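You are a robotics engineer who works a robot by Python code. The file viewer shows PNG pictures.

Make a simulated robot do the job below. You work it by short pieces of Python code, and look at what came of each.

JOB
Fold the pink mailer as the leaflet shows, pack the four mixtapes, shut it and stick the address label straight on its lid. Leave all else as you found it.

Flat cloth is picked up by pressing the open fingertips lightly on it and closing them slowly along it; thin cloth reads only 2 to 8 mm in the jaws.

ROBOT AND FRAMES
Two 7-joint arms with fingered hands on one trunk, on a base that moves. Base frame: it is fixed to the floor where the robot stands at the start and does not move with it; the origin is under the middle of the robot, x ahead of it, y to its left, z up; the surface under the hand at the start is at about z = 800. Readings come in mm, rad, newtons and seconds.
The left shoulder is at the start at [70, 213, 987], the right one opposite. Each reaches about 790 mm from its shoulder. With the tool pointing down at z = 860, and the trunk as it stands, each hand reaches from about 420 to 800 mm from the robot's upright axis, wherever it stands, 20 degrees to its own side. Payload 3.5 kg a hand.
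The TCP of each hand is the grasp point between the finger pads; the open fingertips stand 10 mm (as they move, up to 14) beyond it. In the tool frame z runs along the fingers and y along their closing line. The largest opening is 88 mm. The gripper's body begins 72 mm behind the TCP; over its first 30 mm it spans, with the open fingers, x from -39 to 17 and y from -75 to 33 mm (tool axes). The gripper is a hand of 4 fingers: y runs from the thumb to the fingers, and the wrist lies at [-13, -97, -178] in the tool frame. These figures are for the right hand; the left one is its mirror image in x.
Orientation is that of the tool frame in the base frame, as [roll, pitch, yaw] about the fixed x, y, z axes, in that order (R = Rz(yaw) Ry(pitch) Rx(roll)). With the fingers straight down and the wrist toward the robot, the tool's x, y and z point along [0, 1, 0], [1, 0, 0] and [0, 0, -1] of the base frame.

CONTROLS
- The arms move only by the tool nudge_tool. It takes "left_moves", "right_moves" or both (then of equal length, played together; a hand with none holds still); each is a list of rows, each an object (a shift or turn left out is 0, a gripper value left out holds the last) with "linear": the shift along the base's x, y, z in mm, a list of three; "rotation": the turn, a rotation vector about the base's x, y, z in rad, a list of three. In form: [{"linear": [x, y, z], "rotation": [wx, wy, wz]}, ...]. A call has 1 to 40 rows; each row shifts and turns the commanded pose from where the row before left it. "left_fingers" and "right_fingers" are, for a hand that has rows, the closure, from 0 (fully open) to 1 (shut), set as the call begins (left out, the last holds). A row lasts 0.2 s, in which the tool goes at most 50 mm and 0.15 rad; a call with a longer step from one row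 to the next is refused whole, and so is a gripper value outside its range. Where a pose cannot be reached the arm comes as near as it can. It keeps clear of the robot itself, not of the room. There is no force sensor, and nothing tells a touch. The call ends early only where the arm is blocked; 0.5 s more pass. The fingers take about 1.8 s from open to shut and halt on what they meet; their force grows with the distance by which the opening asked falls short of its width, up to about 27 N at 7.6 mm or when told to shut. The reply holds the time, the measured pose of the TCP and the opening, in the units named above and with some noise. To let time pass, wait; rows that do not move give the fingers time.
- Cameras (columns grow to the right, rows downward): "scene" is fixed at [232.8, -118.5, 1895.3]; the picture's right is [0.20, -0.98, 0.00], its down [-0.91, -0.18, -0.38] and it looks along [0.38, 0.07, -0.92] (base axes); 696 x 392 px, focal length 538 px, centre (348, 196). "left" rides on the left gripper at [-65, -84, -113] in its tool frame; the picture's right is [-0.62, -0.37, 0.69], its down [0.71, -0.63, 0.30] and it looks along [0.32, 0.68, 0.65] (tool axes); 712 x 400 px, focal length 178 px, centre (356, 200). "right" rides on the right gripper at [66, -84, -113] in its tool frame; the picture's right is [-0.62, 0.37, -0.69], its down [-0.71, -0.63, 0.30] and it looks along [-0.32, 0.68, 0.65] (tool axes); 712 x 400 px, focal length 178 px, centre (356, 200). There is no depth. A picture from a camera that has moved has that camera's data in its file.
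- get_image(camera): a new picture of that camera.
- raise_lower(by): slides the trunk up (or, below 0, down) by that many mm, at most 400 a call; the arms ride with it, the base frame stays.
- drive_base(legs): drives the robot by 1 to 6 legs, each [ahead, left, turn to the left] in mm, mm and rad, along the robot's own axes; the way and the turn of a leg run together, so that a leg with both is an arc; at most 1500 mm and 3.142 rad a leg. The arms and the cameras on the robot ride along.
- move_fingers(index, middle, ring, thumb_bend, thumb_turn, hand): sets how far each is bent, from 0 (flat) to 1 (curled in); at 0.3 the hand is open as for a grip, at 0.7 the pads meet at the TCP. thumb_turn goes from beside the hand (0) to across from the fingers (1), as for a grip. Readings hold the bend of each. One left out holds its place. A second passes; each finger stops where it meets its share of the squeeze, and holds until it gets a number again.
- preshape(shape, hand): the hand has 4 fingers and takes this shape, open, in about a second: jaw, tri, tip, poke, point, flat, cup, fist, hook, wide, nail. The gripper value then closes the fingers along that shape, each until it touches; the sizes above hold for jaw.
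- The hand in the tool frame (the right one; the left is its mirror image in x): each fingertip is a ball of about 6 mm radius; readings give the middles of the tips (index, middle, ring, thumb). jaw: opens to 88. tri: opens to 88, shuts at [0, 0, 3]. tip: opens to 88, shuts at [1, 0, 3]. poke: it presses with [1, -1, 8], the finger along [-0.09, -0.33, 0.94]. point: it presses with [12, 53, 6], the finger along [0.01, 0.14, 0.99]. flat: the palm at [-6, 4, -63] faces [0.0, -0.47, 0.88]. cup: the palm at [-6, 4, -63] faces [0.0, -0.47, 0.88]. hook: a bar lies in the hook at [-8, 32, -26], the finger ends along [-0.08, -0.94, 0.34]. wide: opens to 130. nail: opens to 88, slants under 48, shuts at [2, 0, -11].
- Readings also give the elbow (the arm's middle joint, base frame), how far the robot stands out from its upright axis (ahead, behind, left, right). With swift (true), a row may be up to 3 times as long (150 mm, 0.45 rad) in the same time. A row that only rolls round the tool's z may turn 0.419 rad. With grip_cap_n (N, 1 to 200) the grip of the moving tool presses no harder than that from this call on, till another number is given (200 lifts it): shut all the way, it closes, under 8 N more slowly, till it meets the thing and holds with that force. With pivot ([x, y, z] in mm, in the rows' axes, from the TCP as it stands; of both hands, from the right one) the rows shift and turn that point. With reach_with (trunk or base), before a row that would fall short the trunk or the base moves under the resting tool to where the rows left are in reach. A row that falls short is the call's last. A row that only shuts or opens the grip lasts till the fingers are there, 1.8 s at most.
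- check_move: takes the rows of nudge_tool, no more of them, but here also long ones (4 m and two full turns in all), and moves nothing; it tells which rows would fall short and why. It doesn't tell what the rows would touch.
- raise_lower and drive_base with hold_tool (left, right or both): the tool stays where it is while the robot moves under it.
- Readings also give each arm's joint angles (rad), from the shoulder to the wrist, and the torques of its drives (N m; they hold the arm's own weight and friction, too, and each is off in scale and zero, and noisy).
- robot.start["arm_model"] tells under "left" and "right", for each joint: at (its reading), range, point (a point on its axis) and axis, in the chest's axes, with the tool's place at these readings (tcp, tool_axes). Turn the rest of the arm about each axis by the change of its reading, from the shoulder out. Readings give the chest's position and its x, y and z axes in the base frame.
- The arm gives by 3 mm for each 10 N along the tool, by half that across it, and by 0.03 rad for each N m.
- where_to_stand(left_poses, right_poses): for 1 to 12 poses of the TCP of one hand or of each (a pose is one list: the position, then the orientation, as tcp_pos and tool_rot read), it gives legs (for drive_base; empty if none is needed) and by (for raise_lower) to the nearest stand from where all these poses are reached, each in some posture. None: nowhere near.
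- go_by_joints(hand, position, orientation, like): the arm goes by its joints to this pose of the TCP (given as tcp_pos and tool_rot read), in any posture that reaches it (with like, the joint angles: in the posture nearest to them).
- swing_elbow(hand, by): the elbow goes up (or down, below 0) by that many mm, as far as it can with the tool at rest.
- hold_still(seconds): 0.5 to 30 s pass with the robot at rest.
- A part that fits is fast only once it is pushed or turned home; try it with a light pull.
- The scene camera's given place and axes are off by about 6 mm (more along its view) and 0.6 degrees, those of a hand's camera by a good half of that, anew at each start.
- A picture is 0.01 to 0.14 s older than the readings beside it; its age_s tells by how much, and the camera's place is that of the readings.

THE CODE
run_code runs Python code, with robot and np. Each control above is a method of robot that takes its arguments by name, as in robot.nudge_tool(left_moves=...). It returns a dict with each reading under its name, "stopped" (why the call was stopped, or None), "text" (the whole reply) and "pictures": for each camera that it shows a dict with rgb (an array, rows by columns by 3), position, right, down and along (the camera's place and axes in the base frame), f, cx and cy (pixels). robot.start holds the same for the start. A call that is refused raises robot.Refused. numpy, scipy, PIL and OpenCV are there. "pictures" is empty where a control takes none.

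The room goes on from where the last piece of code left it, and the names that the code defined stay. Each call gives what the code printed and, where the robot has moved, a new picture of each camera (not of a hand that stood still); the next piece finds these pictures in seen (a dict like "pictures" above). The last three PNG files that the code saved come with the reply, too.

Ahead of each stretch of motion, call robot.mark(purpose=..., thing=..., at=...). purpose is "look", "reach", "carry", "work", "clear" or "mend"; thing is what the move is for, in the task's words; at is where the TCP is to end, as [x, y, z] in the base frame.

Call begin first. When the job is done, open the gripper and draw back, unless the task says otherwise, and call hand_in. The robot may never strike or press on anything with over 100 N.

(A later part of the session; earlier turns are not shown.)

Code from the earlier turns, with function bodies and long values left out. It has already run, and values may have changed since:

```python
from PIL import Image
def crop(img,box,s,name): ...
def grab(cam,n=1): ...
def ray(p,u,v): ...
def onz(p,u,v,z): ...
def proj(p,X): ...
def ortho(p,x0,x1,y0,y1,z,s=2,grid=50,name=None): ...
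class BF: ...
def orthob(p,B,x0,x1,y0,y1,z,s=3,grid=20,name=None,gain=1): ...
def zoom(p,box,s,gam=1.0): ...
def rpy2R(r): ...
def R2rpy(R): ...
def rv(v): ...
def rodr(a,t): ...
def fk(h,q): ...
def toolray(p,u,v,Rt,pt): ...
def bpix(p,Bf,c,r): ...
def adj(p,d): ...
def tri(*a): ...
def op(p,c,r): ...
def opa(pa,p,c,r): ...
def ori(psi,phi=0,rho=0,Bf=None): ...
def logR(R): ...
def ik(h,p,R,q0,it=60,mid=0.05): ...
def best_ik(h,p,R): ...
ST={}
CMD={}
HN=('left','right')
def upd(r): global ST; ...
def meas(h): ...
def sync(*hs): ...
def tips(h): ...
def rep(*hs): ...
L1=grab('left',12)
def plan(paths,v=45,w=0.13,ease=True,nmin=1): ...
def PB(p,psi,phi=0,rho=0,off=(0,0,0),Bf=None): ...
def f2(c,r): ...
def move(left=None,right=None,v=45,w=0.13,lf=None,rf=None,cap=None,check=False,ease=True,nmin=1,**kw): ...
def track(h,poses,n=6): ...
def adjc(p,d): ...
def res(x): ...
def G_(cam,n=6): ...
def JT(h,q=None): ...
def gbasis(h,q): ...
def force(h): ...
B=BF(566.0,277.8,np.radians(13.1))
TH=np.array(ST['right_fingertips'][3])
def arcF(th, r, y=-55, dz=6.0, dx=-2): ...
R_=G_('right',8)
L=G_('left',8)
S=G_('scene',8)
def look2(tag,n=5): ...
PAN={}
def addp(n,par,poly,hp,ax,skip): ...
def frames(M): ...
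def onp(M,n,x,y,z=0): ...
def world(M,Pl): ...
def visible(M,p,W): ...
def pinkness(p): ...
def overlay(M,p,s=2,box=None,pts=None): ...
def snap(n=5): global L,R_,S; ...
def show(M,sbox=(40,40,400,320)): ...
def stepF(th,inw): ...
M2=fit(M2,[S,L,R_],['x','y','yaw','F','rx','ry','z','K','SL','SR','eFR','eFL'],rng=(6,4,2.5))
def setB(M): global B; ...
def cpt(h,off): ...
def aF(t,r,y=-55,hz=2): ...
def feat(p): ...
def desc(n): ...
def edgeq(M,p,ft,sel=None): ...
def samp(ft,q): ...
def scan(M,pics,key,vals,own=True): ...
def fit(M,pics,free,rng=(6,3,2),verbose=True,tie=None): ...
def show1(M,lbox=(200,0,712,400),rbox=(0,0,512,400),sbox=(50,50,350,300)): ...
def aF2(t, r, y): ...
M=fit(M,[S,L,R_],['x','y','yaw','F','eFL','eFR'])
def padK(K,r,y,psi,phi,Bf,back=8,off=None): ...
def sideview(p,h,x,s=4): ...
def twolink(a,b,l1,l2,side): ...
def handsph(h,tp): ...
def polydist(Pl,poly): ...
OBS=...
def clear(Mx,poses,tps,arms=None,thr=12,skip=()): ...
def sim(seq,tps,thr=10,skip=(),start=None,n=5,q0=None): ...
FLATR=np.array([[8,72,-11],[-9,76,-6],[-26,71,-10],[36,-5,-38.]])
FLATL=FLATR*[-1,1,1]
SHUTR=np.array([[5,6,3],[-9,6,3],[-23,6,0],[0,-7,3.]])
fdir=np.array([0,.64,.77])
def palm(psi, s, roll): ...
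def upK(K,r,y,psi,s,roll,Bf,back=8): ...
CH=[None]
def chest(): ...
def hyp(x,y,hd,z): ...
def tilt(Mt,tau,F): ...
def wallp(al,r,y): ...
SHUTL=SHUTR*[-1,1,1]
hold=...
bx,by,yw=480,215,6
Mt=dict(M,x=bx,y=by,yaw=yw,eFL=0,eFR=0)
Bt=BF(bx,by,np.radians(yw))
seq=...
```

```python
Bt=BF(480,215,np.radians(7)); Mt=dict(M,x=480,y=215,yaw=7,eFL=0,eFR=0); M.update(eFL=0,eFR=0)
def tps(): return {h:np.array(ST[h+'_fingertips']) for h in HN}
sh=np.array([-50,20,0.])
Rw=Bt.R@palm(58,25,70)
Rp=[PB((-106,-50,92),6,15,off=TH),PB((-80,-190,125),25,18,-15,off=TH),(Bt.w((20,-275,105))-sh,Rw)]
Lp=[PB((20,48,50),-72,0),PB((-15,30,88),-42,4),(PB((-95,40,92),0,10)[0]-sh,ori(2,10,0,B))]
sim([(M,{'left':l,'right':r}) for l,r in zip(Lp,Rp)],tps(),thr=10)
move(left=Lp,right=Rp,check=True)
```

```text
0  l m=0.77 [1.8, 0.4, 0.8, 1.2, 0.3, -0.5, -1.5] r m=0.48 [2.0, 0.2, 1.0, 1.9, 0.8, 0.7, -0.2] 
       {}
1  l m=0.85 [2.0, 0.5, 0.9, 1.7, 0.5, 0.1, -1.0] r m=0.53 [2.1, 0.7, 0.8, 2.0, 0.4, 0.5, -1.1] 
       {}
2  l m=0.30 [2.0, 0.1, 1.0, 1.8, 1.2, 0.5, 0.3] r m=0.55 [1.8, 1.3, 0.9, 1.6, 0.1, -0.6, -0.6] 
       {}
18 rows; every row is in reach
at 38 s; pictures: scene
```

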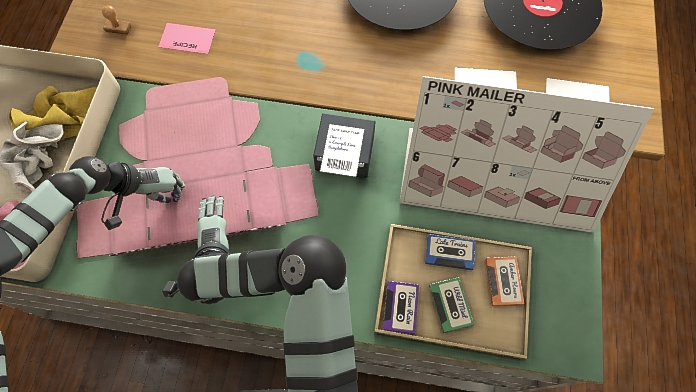

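```python
robot.mark(purpose='reach',thing='pink mailer: front wall (left hand), lid (right hand)',at=(Lp[-1][0]+sh).tolist())
move(left=Lp,right=Rp,lf=0.5)
rep()
upd(robot.drive_base(legs=[[-45,30,-0.04]])); sync(); rep(); print(ST['robot x, y, heading'],ST['chest position'])
snap(); M=fit(M,[S,L,R_],['x','y','yaw','F']); setB(M); show1(M)
```

```text
left tcp [-55.4   2.5  91.8] err [ 0.6 -0.3 -0.2] rot [-0.005  0.001 -0.   ] gap 43.3 bend [0.5, 0.5, 0.5, 0.51, 1.0]
   tips [[-27.5, -1.2, 93.8], [-27.7, 12.1, 93.7], [-28.1, 26.3, 96.7], [-83.0, 1.5, 83.4]] 
   tool [[-4.7, 27.7, 2.9], [8.6, 28.0, 2.9], [22.8, 28.6, -0.1], [0.0, -28.6, 3.5]] 
   q [1.993, 0.15, 1.037, 1.801, 1.227, 0.492, 0.271] tq [12.58, 1.5, 2.98, -1.52, 0.24, 0.77, 0.06]
right tcp [-143.1 -325.8  105.7] err [-1.6  1.4  0.7] rot [-0.002 -0.002 -0.001] gap 79.4 bend [0.09, 0.12, 0.12, 0.38, 1.0]
   tips [[-71.3, -335.5, 115.8], [-68.7, -339.0, 99.0], [-74.0, -352.4, 86.3], [-165.1, -333.5, 112.6]] 
   tool [[7.7, 71.9, -11.3], [-8.3, 75.2, -5.4], [-26.4, 71.1, -10.3], [0.5, -21.7, -10.9]] 
   q [1.941, 1.267, 0.735, 1.63, 0.012, -0.592, -0.557] tq [10.08, -4.1, 6.13, -0.68, -1.19, -0.2, -0.06]
left tcp [-94.2  20.2  91.1] err [0. 0. 0.] rot [0. 0. 0.] gap 43.3 bend [0.5, 0.5, 0.5, 0.51, 1.0]
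   tips [[-66.5, 15.4, 93.1], [-66.1, 28.7, 93.0], [-66.0, 42.9, 96.0], [-121.8, 20.3, 82.7]] 
   tool [[-4.7, 27.7, 2.9], [8.6, 28.0, 2.9], [22.8, 28.6, -0.1], [0.0, -28.6, 3.5]] 
   q [1.993, 0.148, 1.037, 1.799, 1.227, 0.492, 0.269] tq [11.97, 0.45, 3.05, -1.62, 0.24, 0.66, 0.06]
right tcp [-195.  -304.2  104.1] err [0. 0. 0.] rot [0. 0. 0.] gap 79.5 bend [0.09, 0.12, 0.12, 0.38, 1.0]
   tips [[-123.5, -316.6, 113.8], [-121.2, -320.2, 97.0], [-127.1, -333.4, 84.3], [-217.2, -311.1, 111.1]] 
   tool [[7.7, 71.9, -11.3], [-8.3, 75.2, -5.4], [-26.4, 71.1, -10.3], [0.5, -21.7, -10.9]] 
   q [1.936, 1.265, 0.735, 1.625, 0.009, -0.595, -0.553] tq [9.67, -3.8, 6.27, -0.9, -1.18, -0.21, -0.06]
[-33.7, 106.0, 0.184] [-29.0, 100.0, 1111.0]
fit {'x': '591.4±0.1', 'y': '280.2±0.2', 'yaw': '22.1±0.0', 'F': '70.8±0.2'} n [295, 300, 377] med 0.54
at 44 s; pictures: scene, right, left, s.png, h.png
```

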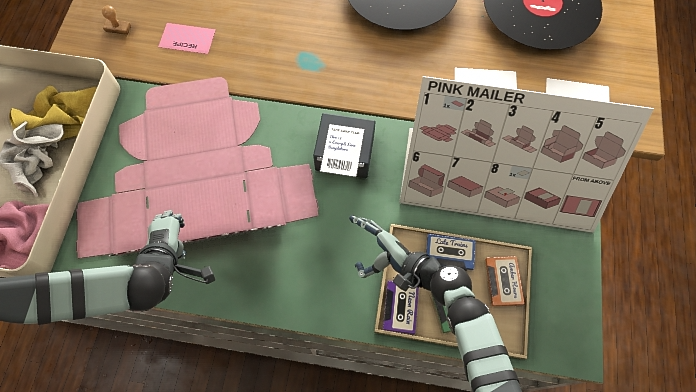

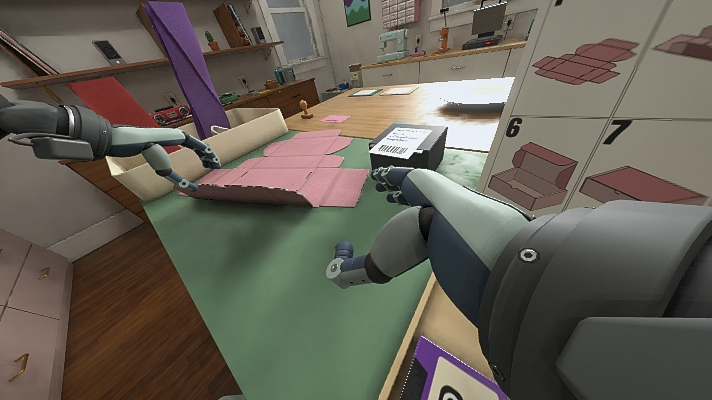

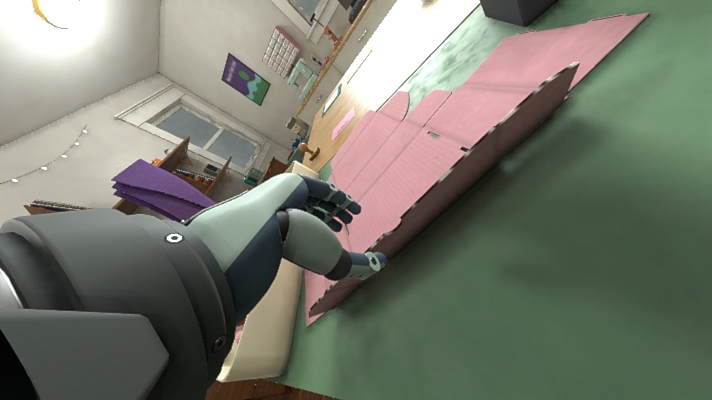

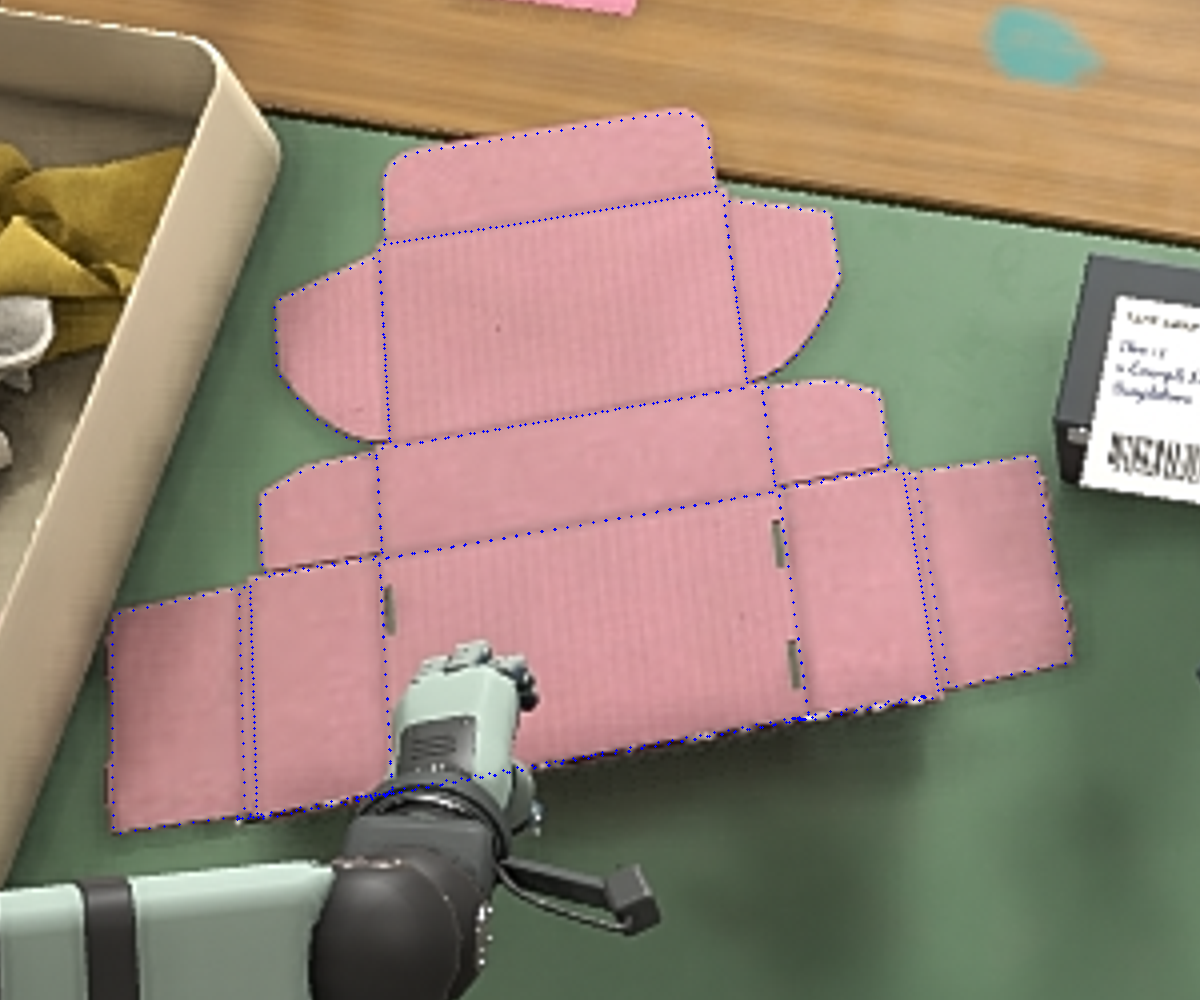

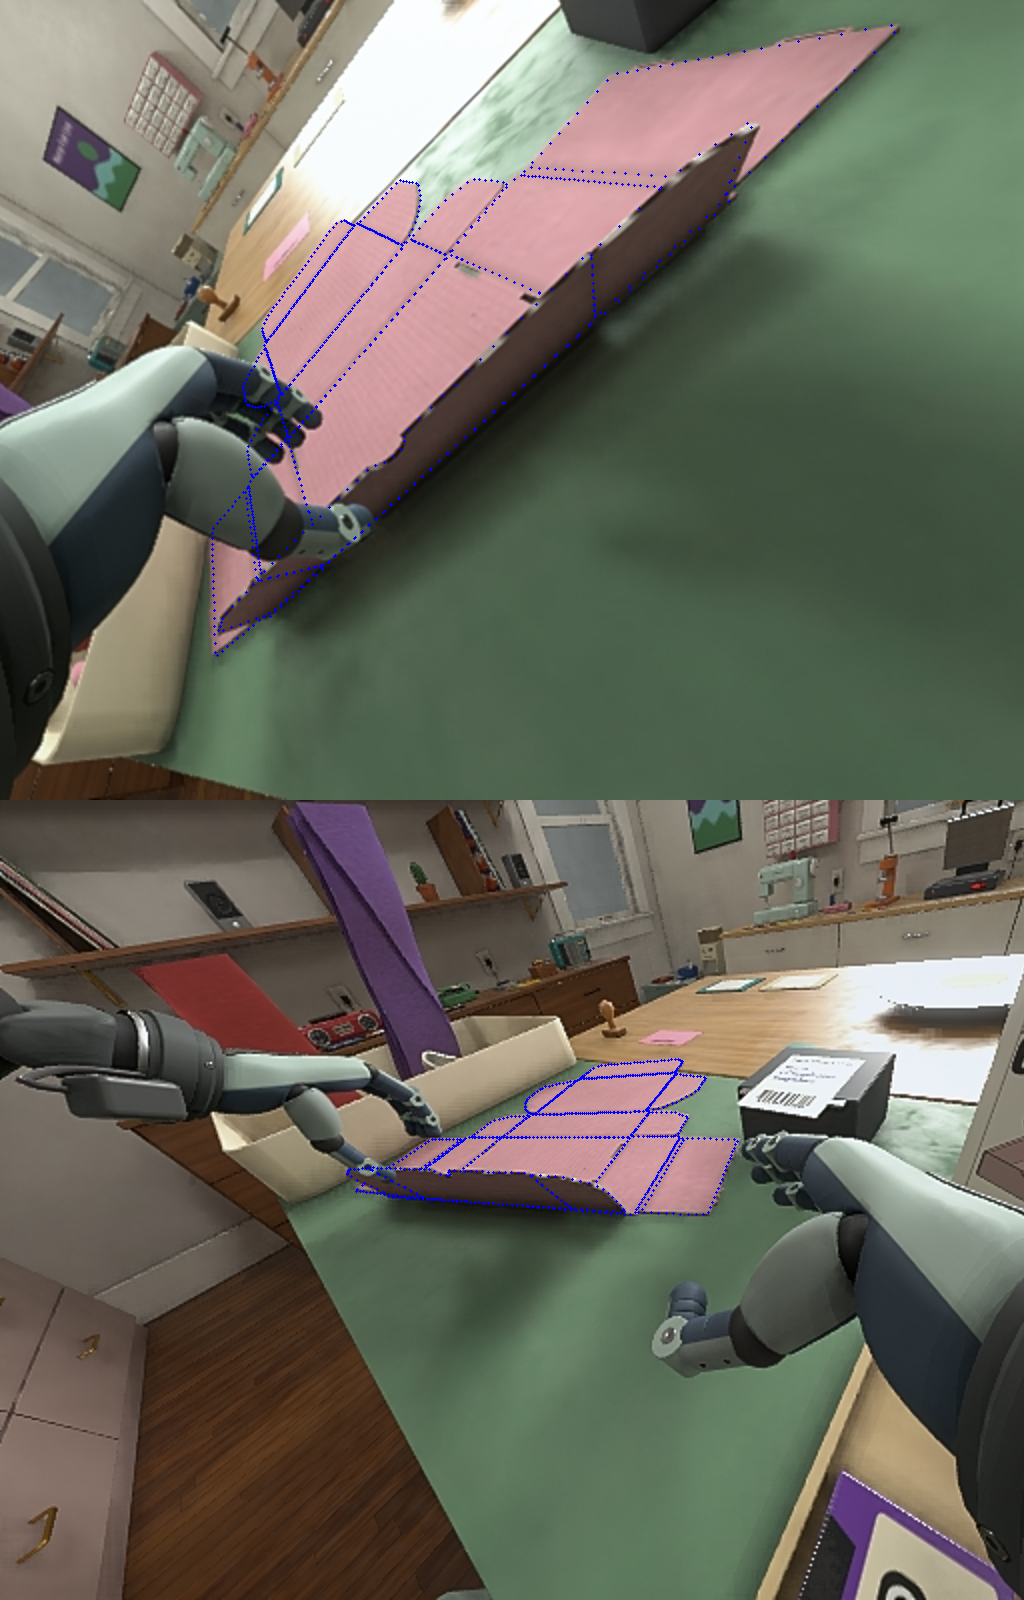

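```python
print('purple',tri((L,135,172),(R_,165,2)),tri((L,200,212),(R_,195,75)))
print('purple L1',tri((L1,240,172),(L,135,172)),tri((L1,228,190),(R_,165,2)))
print('red',tri((L1,275,293),(R_,92,78)),tri((L1,345,285),(R_,150,125)))
print(ST['left_elbow'])
Image.fromarray(np.vstack([np.array(zoom(R_,(0,0,320,200),4,0.7)),np.array(zoom(L1,(130,150,450,350),4,0.7))])).save('a.png')
```

```text
purple (array([ 783. ,  828. , 1225.4]), [7.6, 7.6]) (array([ 742.6,  850. , 1045.1]), [0.9, 0.9])
purple L1 (array([ 763.8,  772.5, 1205.8]), [8.1, 8.1]) (array([ 776.2,  846.4, 1223.8]), [14.2, 14.2])
red (array([ 485. ,  816.9, 1081.3]), [3.8, 3.8]) (array([492.4, 735.3, 940.8]), [21.3, 21.3])
[263.8, 393.2, 1217.4]
at 44 s; pictures: a.png
```

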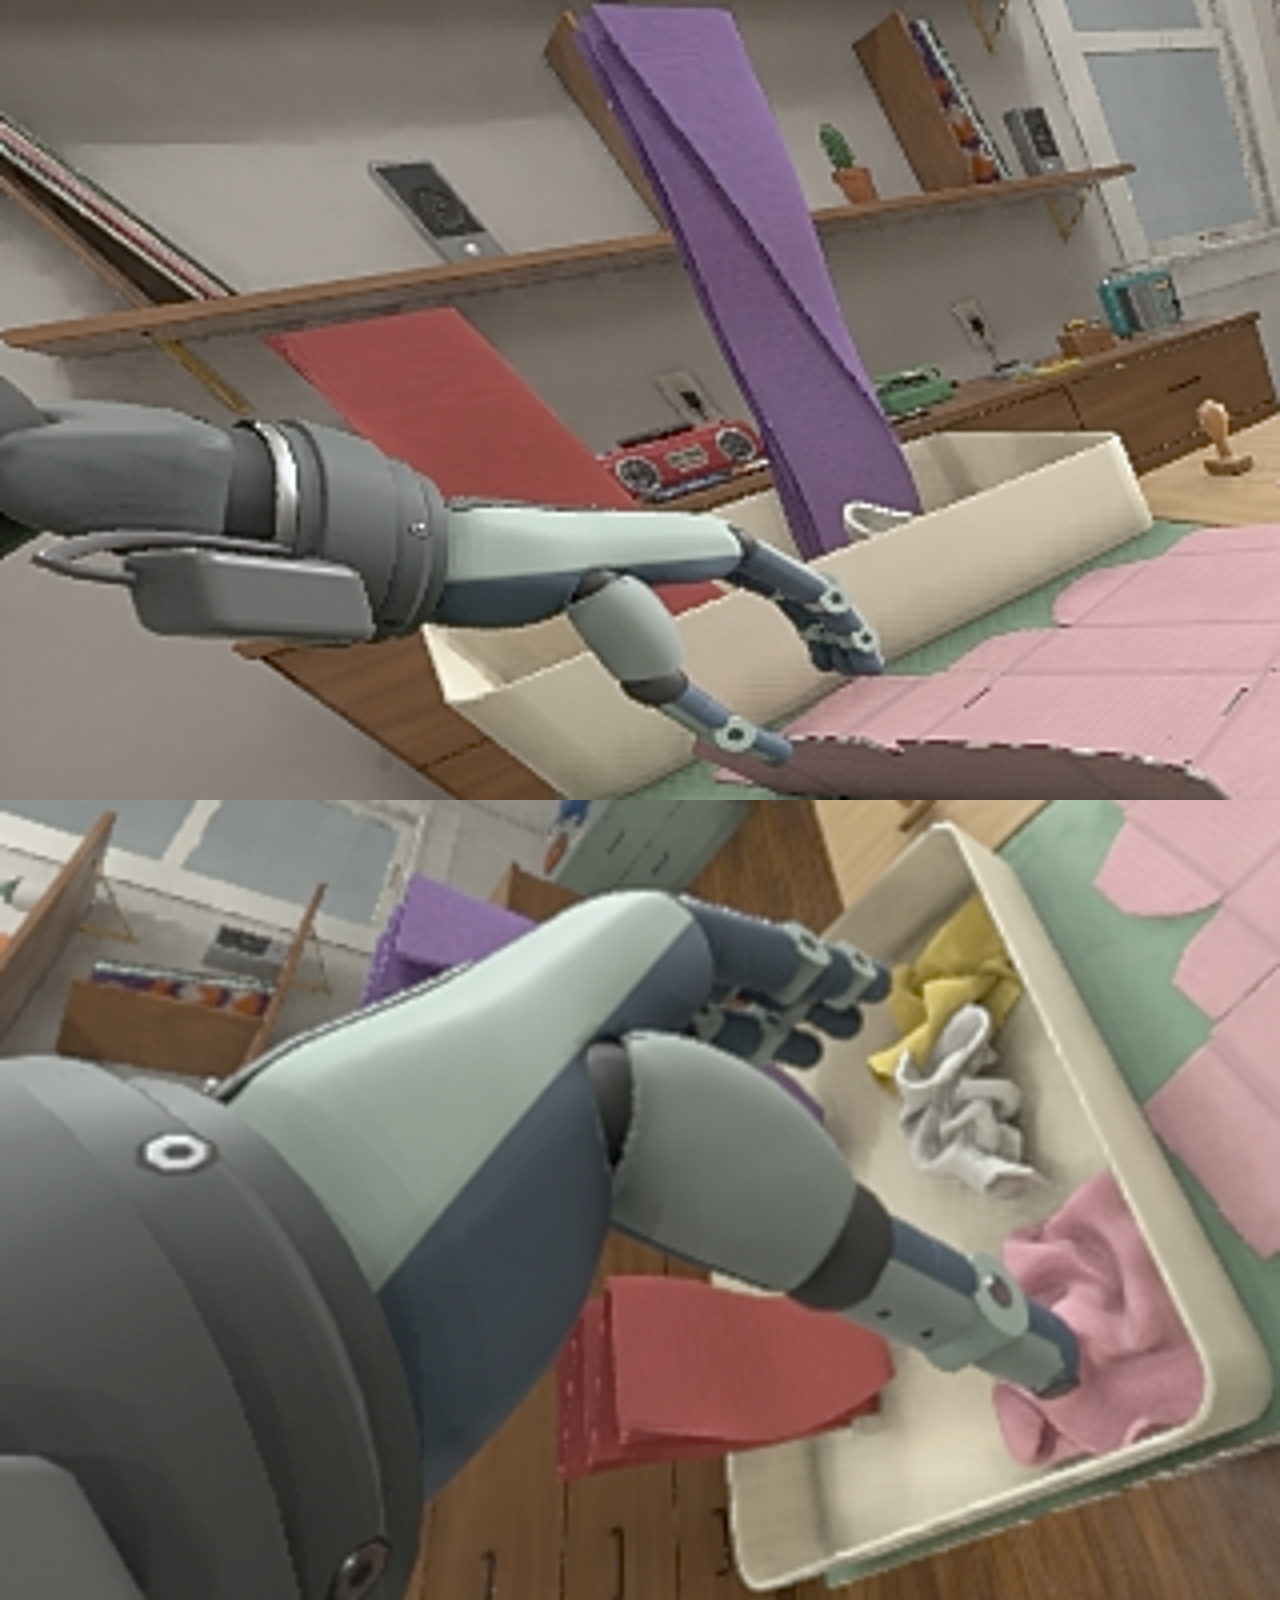

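```python
OBS['cloth']=([430,715,800],[830,900,1250])
M.update(x=592.3,y=280.6,yaw=22.0,F=72); setB(M)
gp=wallp(72,52,38)
robot.mark(purpose='reach',thing='pink mailer: front wall',at=B.w(gp).tolist())
move(left=[PB(wallp(72,76,36),0,12),PB(gp,0,12)],v=14)
move(left=[CMD['left']],lf=1.0,cap=10); rep('left')
B1=BF(558,276,np.radians(21))
Lp=[PB(gp,0,12,Bf=B1),PB(gp,0,12,Bf=Bt)]
robot.mark(purpose='carry',thing='pink mailer',at=Lp[-1][0].tolist())
if ST['left_finger_gap']<6 and move(left=Lp,v=18,w=0.05,check=True):
    move(left=Lp,v=18,w=0.05); rep('left')
    snap(); M.update(x=480,y=215,yaw=8); M=fit(M,[S],['x','y','yaw'],rng=(25,14,8)); M=fit(M,[S,L,R_],['x','y','yaw','F']); setB(M); show1(M)
```

```text
left tcp [-87.4  39.2  49.3] err [-2.8  1.2 -1.2] rot [0.004 0.003 0.001] gap 0.0 bend [0.68, 0.71, 0.71, 0.7, 1.0]
   tips [[-83.8, 34.4, 46.3], [-82.5, 48.1, 47.4], [-83.2, 62.8, 49.9], [-94.9, 38.9, 44.9]] 
   tool [[-4.8, 2.9, 3.7], [8.9, 4.4, 2.9], [23.6, 4.2, 0.4], [-0.3, -8.3, 2.8]] 
   q [1.916, 0.157, 0.948, 1.798, 1.162, 0.618, 0.276] tq [12.02, 0.31, 2.79, -1.48, 0.28, 0.79, 0.06]
8 rows; every row is in reach
left tcp [-200.8   39.4   50. ] err [-0.2 -0.5 -0.5] rot [0.005 0.002 0.001] gap 0.0 bend [0.66, 0.71, 0.71, 0.7, 1.0]
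   tips [[-197.8, 32.0, 47.1], [-194.8, 47.2, 48.6], [-192.1, 60.4, 51.4], [-207.0, 39.7, 45.3]] 
   tool [[-6.4, 4.1, 3.8], [9.1, 3.4, 2.2], [22.6, 3.2, -0.7], [-1.3, -6.9, 3.3]] 
   q [2.04, 0.04, 0.871, 2.272, 1.218, 0.775, 0.613] tq [9.21, 1.46, 1.99, -0.21, 0.22, 0.13, -0.09]
fit {'x': '479.6±0.2', 'y': '230.7±0.2', 'yaw': '15.6±0.1'} n [391] med 2.22
fit {'x': '485.8±0.1', 'y': '231.0±0.2', 'yaw': '16.3±0.0', 'F': '65.2±0.1'} n [222, 301, 346] med 0.50
at 50 s; pictures: scene, left, s.png, h.png
```

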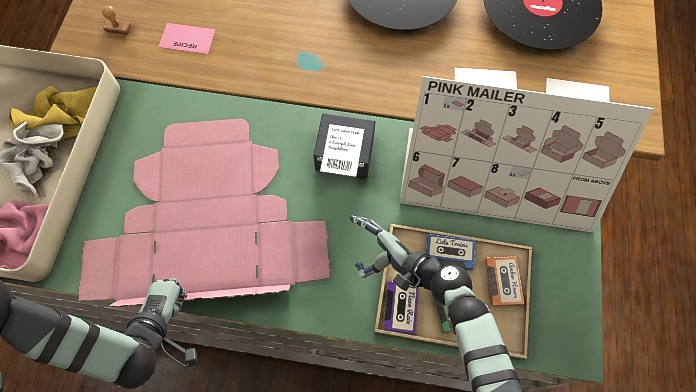

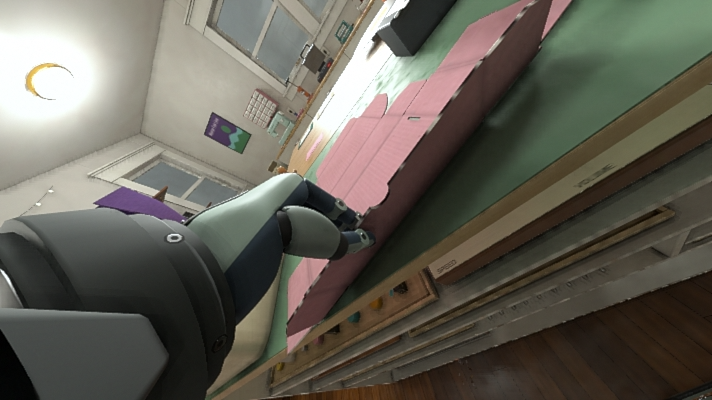

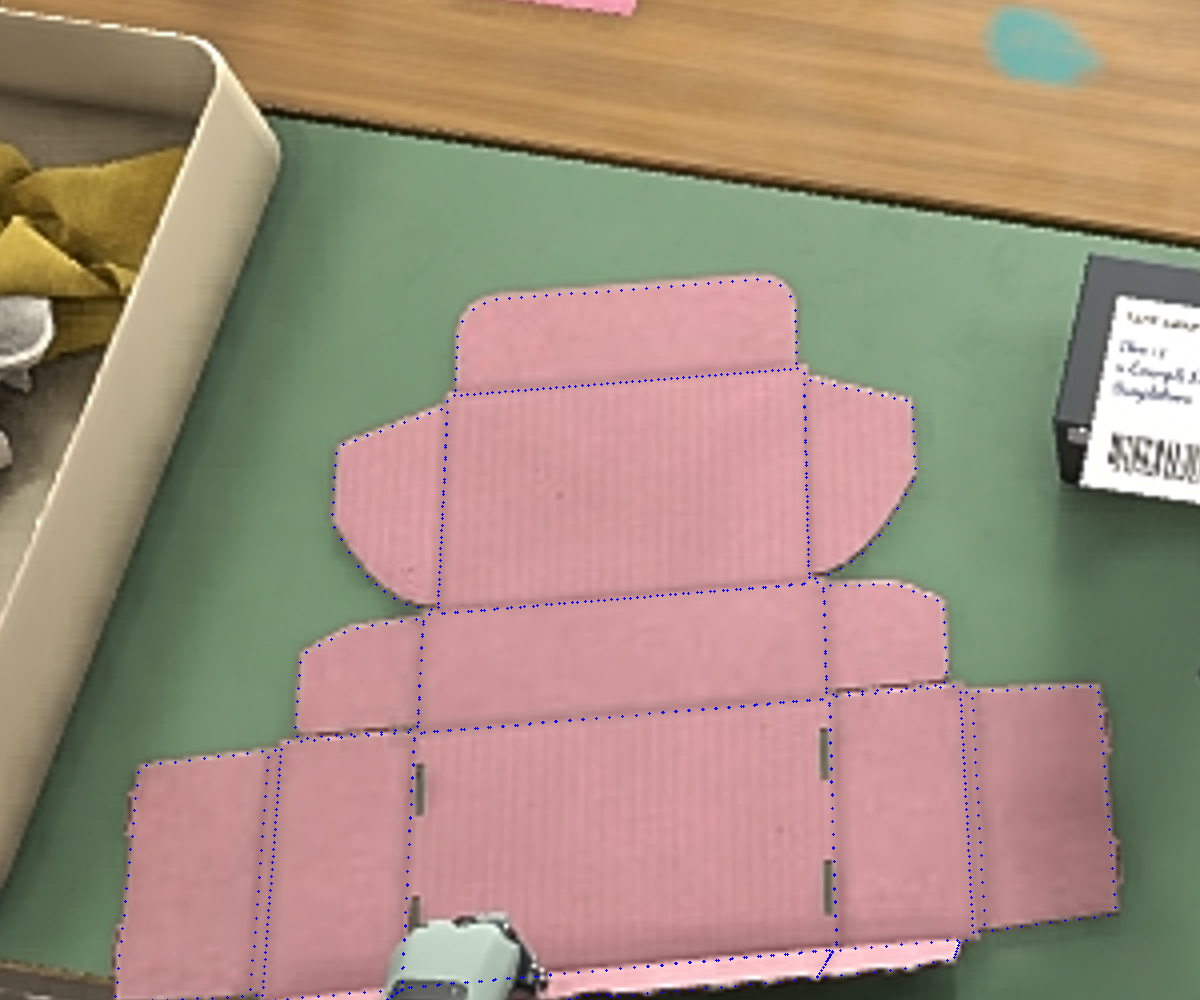

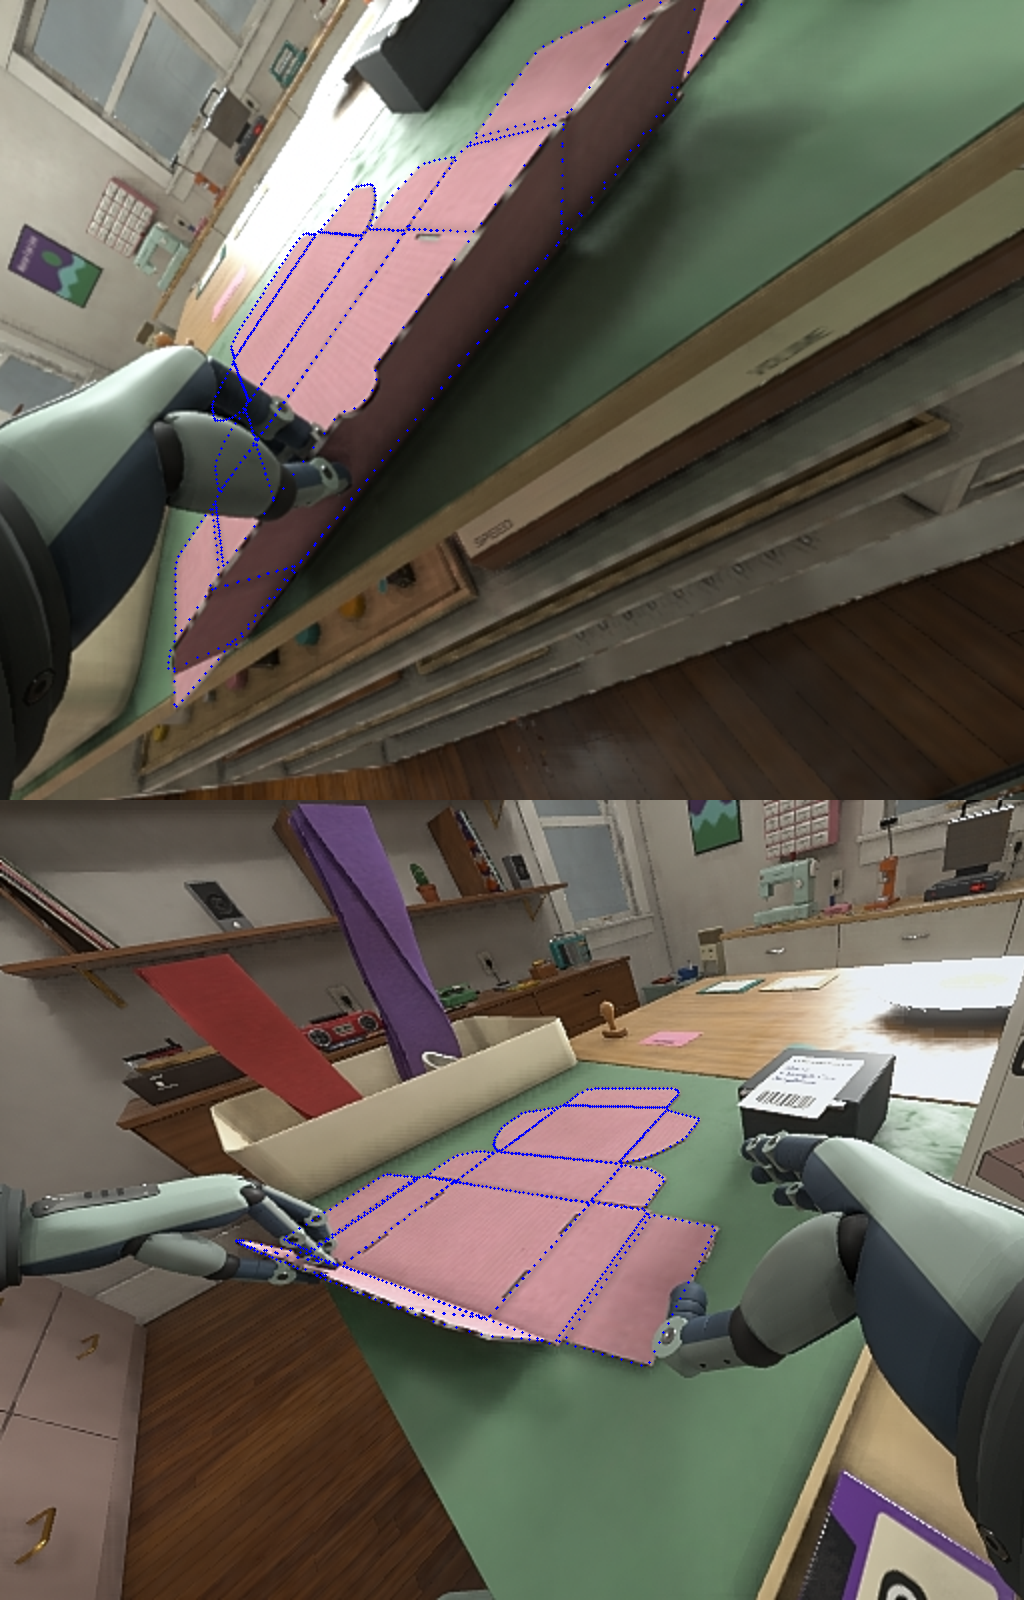

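```python
Be=BF(484,224,np.radians(12))
def upP(p,psi,s,roll,Bf): R=Bf.R@palm(psi,s,roll); return Bf.w(p)-R@FLATR[1],R
Lp=[PB(wallp(56,53,38),1,14,Bf=Bt),PB(wallp(38,53,38),2,16,Bf=Bt)]
Rp=[upP((125,-235,75),58,24,130,Be),upP((160,-195,36),58,21,180,Be)]
Me=dict(M,x=484,y=224,yaw=12)
sim([(tilt(Me,t,f),{'left':l,'right':r}) for (t,f),l,r in zip(((3,59),(9,47)),Lp,Rp)],tps(),thr=14)
if move(left=Lp,right=Rp,check=True):
    robot.mark(purpose='work',thing='pink mailer: tip the lid up off the table to get under it',at=Lp[-1][0].tolist())
    move(left=Lp,right=Rp); rep()
    snap(); 
    best=None
    for t in (0,4,8,12):
        m=fit(tilt(dict(M,yaw=13,y=226),t,40+t),[S,L,R_],['x','y','yaw','F','z','ry','rx','K'],rng=(20,10,5,2.5))
        if t==8: M2=m
    show1(M2,sbox=(50,80,400,340))
```

```text
0  l m=0.20 [2.1, -0.2, 0.8, 2.3, 1.2, 0.8, 0.9] r m=0.95 [1.6, 0.9, 1.1, 1.3, -0.0, -0.7, 0.6] 
       {'l.idx/F': -6, 'l.mid/F': -6, 'l.rng/F': -4, 'l.thumb/F': 1}
1  l m=0.09 [2.1, -0.3, 0.7, 2.3, 1.3, 0.8, 1.1] r m=0.87 [1.3, 0.7, 1.4, 0.9, 0.0, -0.8, 1.3] 
       {'l.idx/F': -7, 'l.mid/F': -7, 'l.rng/F': -5, 'r.idx/disp': -1, 'l.thumb/F': 1, 'r.cam/leaf': 10, 'r.mid/disp': 14}
17 rows; every row is in reach
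left tcp [-112.4   40.1   37.7] err [ 0.3 -1.5  4.1] rot [-0.    -0.018 -0.001] gap 0.0 bend [0.65, 0.7, 0.71, 0.71, 1.0]
   tips [[-106.7, 33.9, 35.8], [-104.6, 47.8, 37.1], [-106.7, 62.1, 39.4], [-119.8, 41.3, 32.9]] 
   tool [[-5.4, 5.6, 3.7], [8.7, 6.3, 2.6], [22.6, 3.2, -0.7], [0.3, -8.5, 2.4]] 
   q [2.068, -0.33, 0.719, 2.349, 1.377, 0.799, 1.199] tq [3.14, 1.57, 0.16, 1.49, -1.09, -1.22, -0.16]
right tcp [ 136.4 -233.3  111.5] err [-1.4 -0.4  1.5] rot [ 0.    -0.001 -0.001] gap 79.5 bend [0.09, 0.12, 0.12, 0.38, 1.0]
   tips [[149.6, -228.1, 39.7], [140.7, -213.2, 38.5], [122.6, -207.3, 40.9], [126.7, -247.5, 128.6]] 
   tool [[7.7, 71.9, -11.3], [-8.3, 75.2, -5.4], [-26.4, 71.1, -10.3], [0.5, -21.7, -10.9]] 
   q [1.337, 0.719, 1.431, 0.944, 0.082, -0.752, 1.292] tq [15.65, 1.79, 5.57, -0.74, -1.14, -0.26, -0.03]
fit {'x': '476.9±0.2', 'y': '226.9±0.2', 'yaw': '14.6±0.0', 'F': '48.1±0.2', 'z': '803.4±0.2', 'ry': '-1.5±0.1', 'rx': '0.1±0.0', 'K': '-1.7±0.2'} n [369, 338, 204] med 0.46
fit {'x': '476.9±0.2', 'y': '226.9±0.2', 'yaw': '14.6±0.0', 'F': '48.1±0.2', 'z': '803.4±0.2', 'ry': '-1.5±0.1', 'rx': '0.1±0.0', 'K': '-1.7±0.2'} n [368, 340, 204] med 0.45
fit {'x': '476.8±0.2', 'y': '226.9±0.2', 'yaw': '14.6±0.0', 'F': '48.1±0.2', 'z': '803.4±0.2', 'ry': '-1.5±0.1', 'rx': '0.1±0.0', 'K': '-1.7±0.2'} n [370, 343, 204] med 0.46
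fit {'x': '473.5±0.2', 'y': '222.5±0.3', 'yaw': '13.7±0.1', 'F': '33.2±0.3', 'z': '819.1±0.3', 'ry': '1.2±0.2', 'rx': '-2.4±0.1', 'K': '9.6±0.4'} n [247, 194, 118] med 0.67
at 54 s; pictures: scene, right, left, s.png, h.png
```

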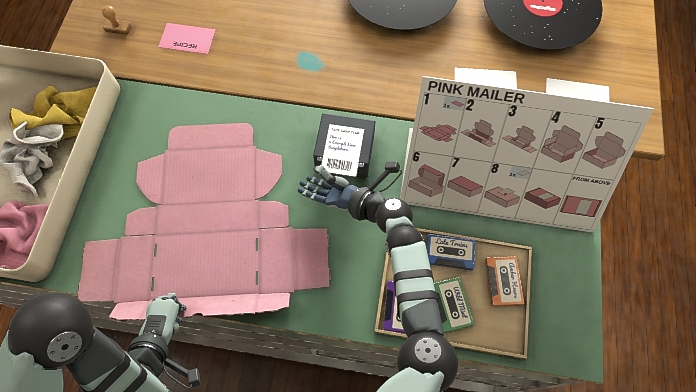

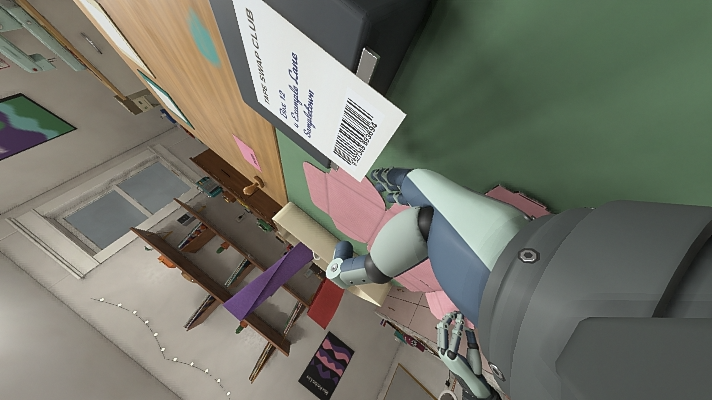

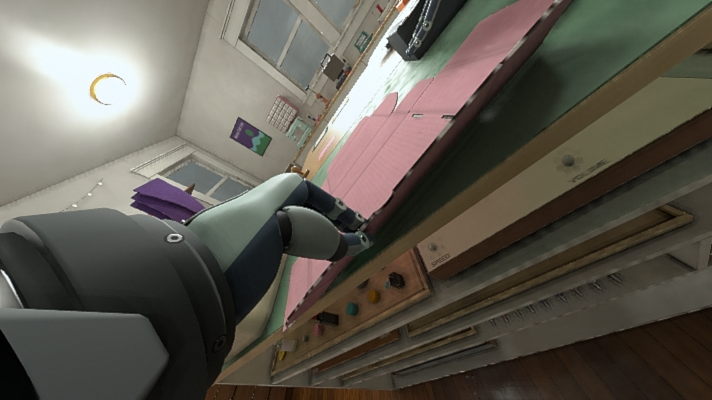

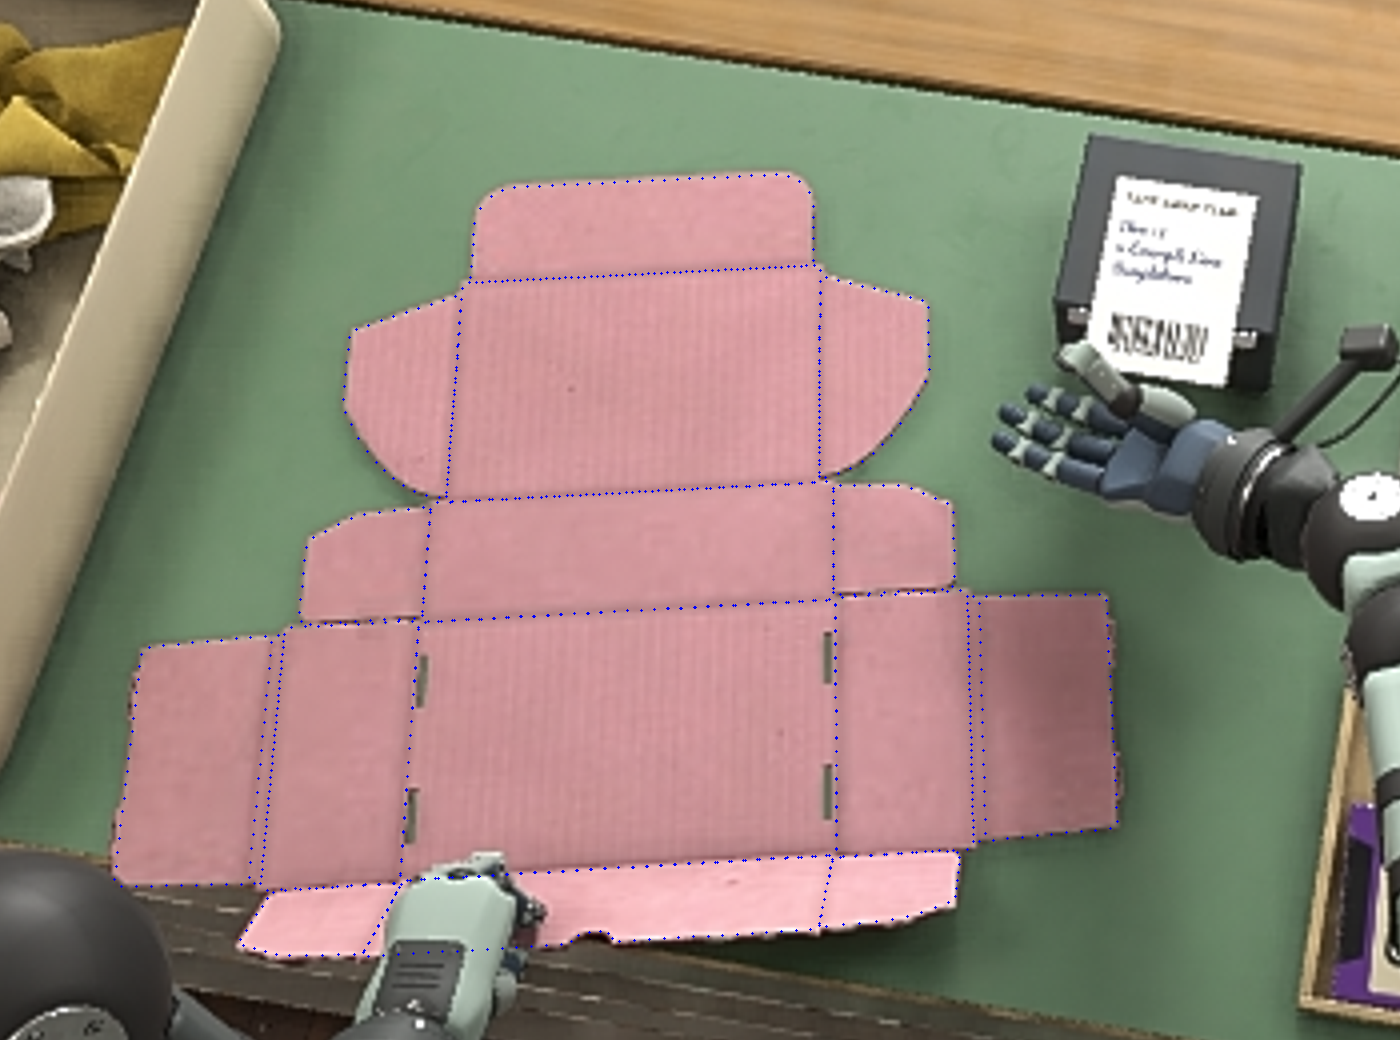

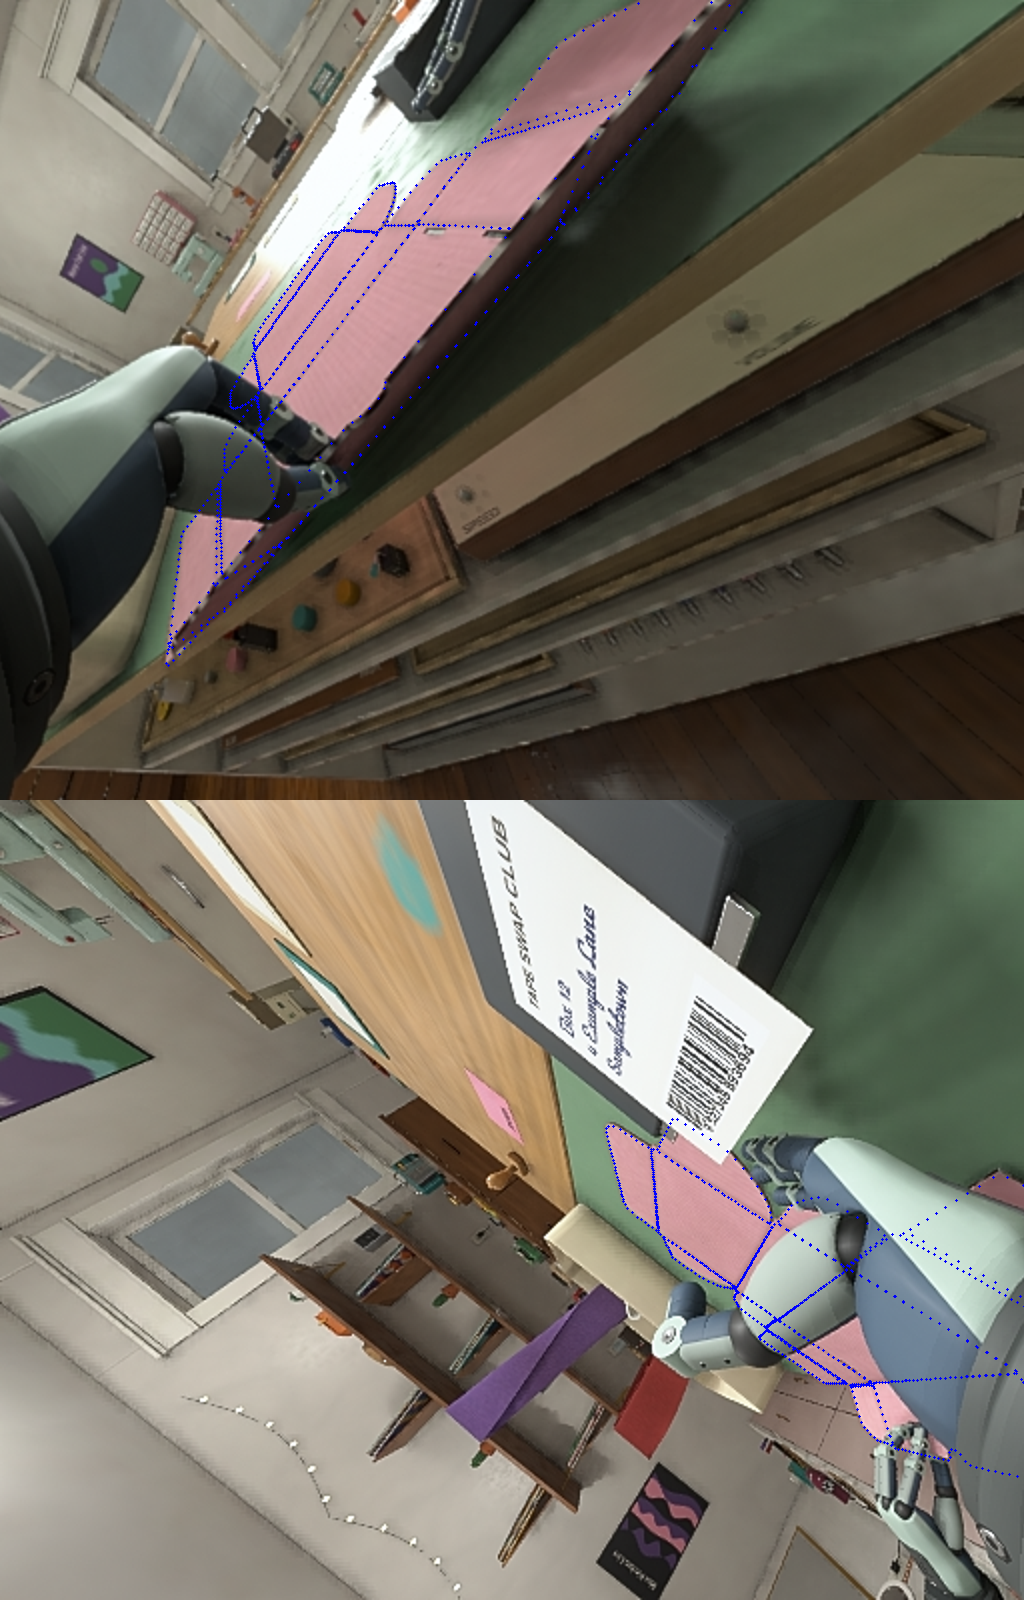

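```python
OBS['disp']=([733,-62,800],[845,58,873]); OBS['label']=([699,-47,870],[820,37,874])
M=dict(M2); setB(M); print(force('left'), B.l(tips('left')).round(1))
upd(robot.move_fingers(thumb_bend=0.35,hand='left')); rep('left')
p,R=CMD['left']; tgt=(p+B.R@[2,0,-8],R)
if move(left=[tgt],v=5,check=True):
    move(left=[tgt],v=5); rep('left')
snap()
for t in (2,6,10):
    m=fit(tilt(M,t,46),[S,L,R_],['x','y','yaw','F','z','ry','rx','K'],rng=(16,8,4,2.5))
    if t==6: M2=m
show1(M2,sbox=(50,80,400,340))
```

```text
(array([-0.9, -2.6, 19. ]), array([-7.58, -1.06, -0.91,  1.68, -1.99, -1.57, -0.22])) [[ -98.    32.4   35.8]
 [ -96.3   46.4   37.1]
 [ -98.8   60.6   39.4]
 [-111.2   39.5   32.9]]
left tcp [-105.6   40.1   33.9] err [-1.4  0.2  0.3] rot [ 0.002  0.003 -0.001] gap 32.6 bend [0.66, 0.7, 0.71, 0.36, 1.0]
   tips [[-99.8, 34.1, 31.9], [-98.0, 48.1, 33.1], [-100.8, 62.6, 36.5], [-143.9, 48.6, 20.4]] 
   tool [[-5.4, 5.6, 3.7], [8.7, 6.3, 2.6], [22.9, 3.2, -1.7], [4.7, -41.1, 2.4]] 
   q [2.059, -0.318, 0.719, 2.346, 1.356, 0.799, 1.169] tq [8.29, 3.34, 0.85, 0.06, 0.62, 0.2, 0.0]
2 rows; every row is in reach
left tcp [-103.3   39.5   28. ] err [-1.1 -0.4  2.4] rot [ 0.002  0.001 -0.002] gap 38.8 bend [0.66, 0.7, 0.71, 0.35, 1.0]
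   tips [[-98.0, 34.6, 25.4], [-95.7, 47.5, 27.2], [-98.4, 62.0, 30.6], [-147.1, 48.0, 14.0]] 
   tool [[-4.4, 4.8, 4.1], [8.7, 6.3, 2.6], [22.9, 3.2, -1.7], [4.1, -46.6, 1.3]] 
   q [2.039, -0.323, 0.703, 2.323, 1.351, 0.812, 1.162] tq [7.53, 2.21, 0.87, 0.25, 0.58, 0.01, 0.04]
fit {'x': '478.4±0.2', 'y': '227.6±0.2', 'yaw': '14.7±0.0', 'F': '45.5±0.2', 'z': '796.2±0.2', 'ry': '-7.2±0.1', 'rx': '0.1±0.1', 'K': '-7.5±0.2'} n [271, 364, 164] med 0.44
fit {'x': '478.4±0.2', 'y': '227.5±0.2', 'yaw': '14.7±0.1', 'F': '45.4±0.2', 'z': '796.2±0.2', 'ry': '-7.2±0.1', 'rx': '0.1±0.1', 'K': '-7.4±0.2'} n [274, 371, 163] med 0.43
fit {'x': '475.3±0.2', 'y': '226.0±0.2', 'yaw': '14.3±0.1', 'F': '52.1±0.3', 'z': '805.3±0.3', 'ry': '-13.8±0.3', 'rx': '-0.3±0.1', 'K': '-16.7±0.4'} n [247, 331, 174] med 0.60
at 56 s; pictures: scene, left, s.png, h.png
```

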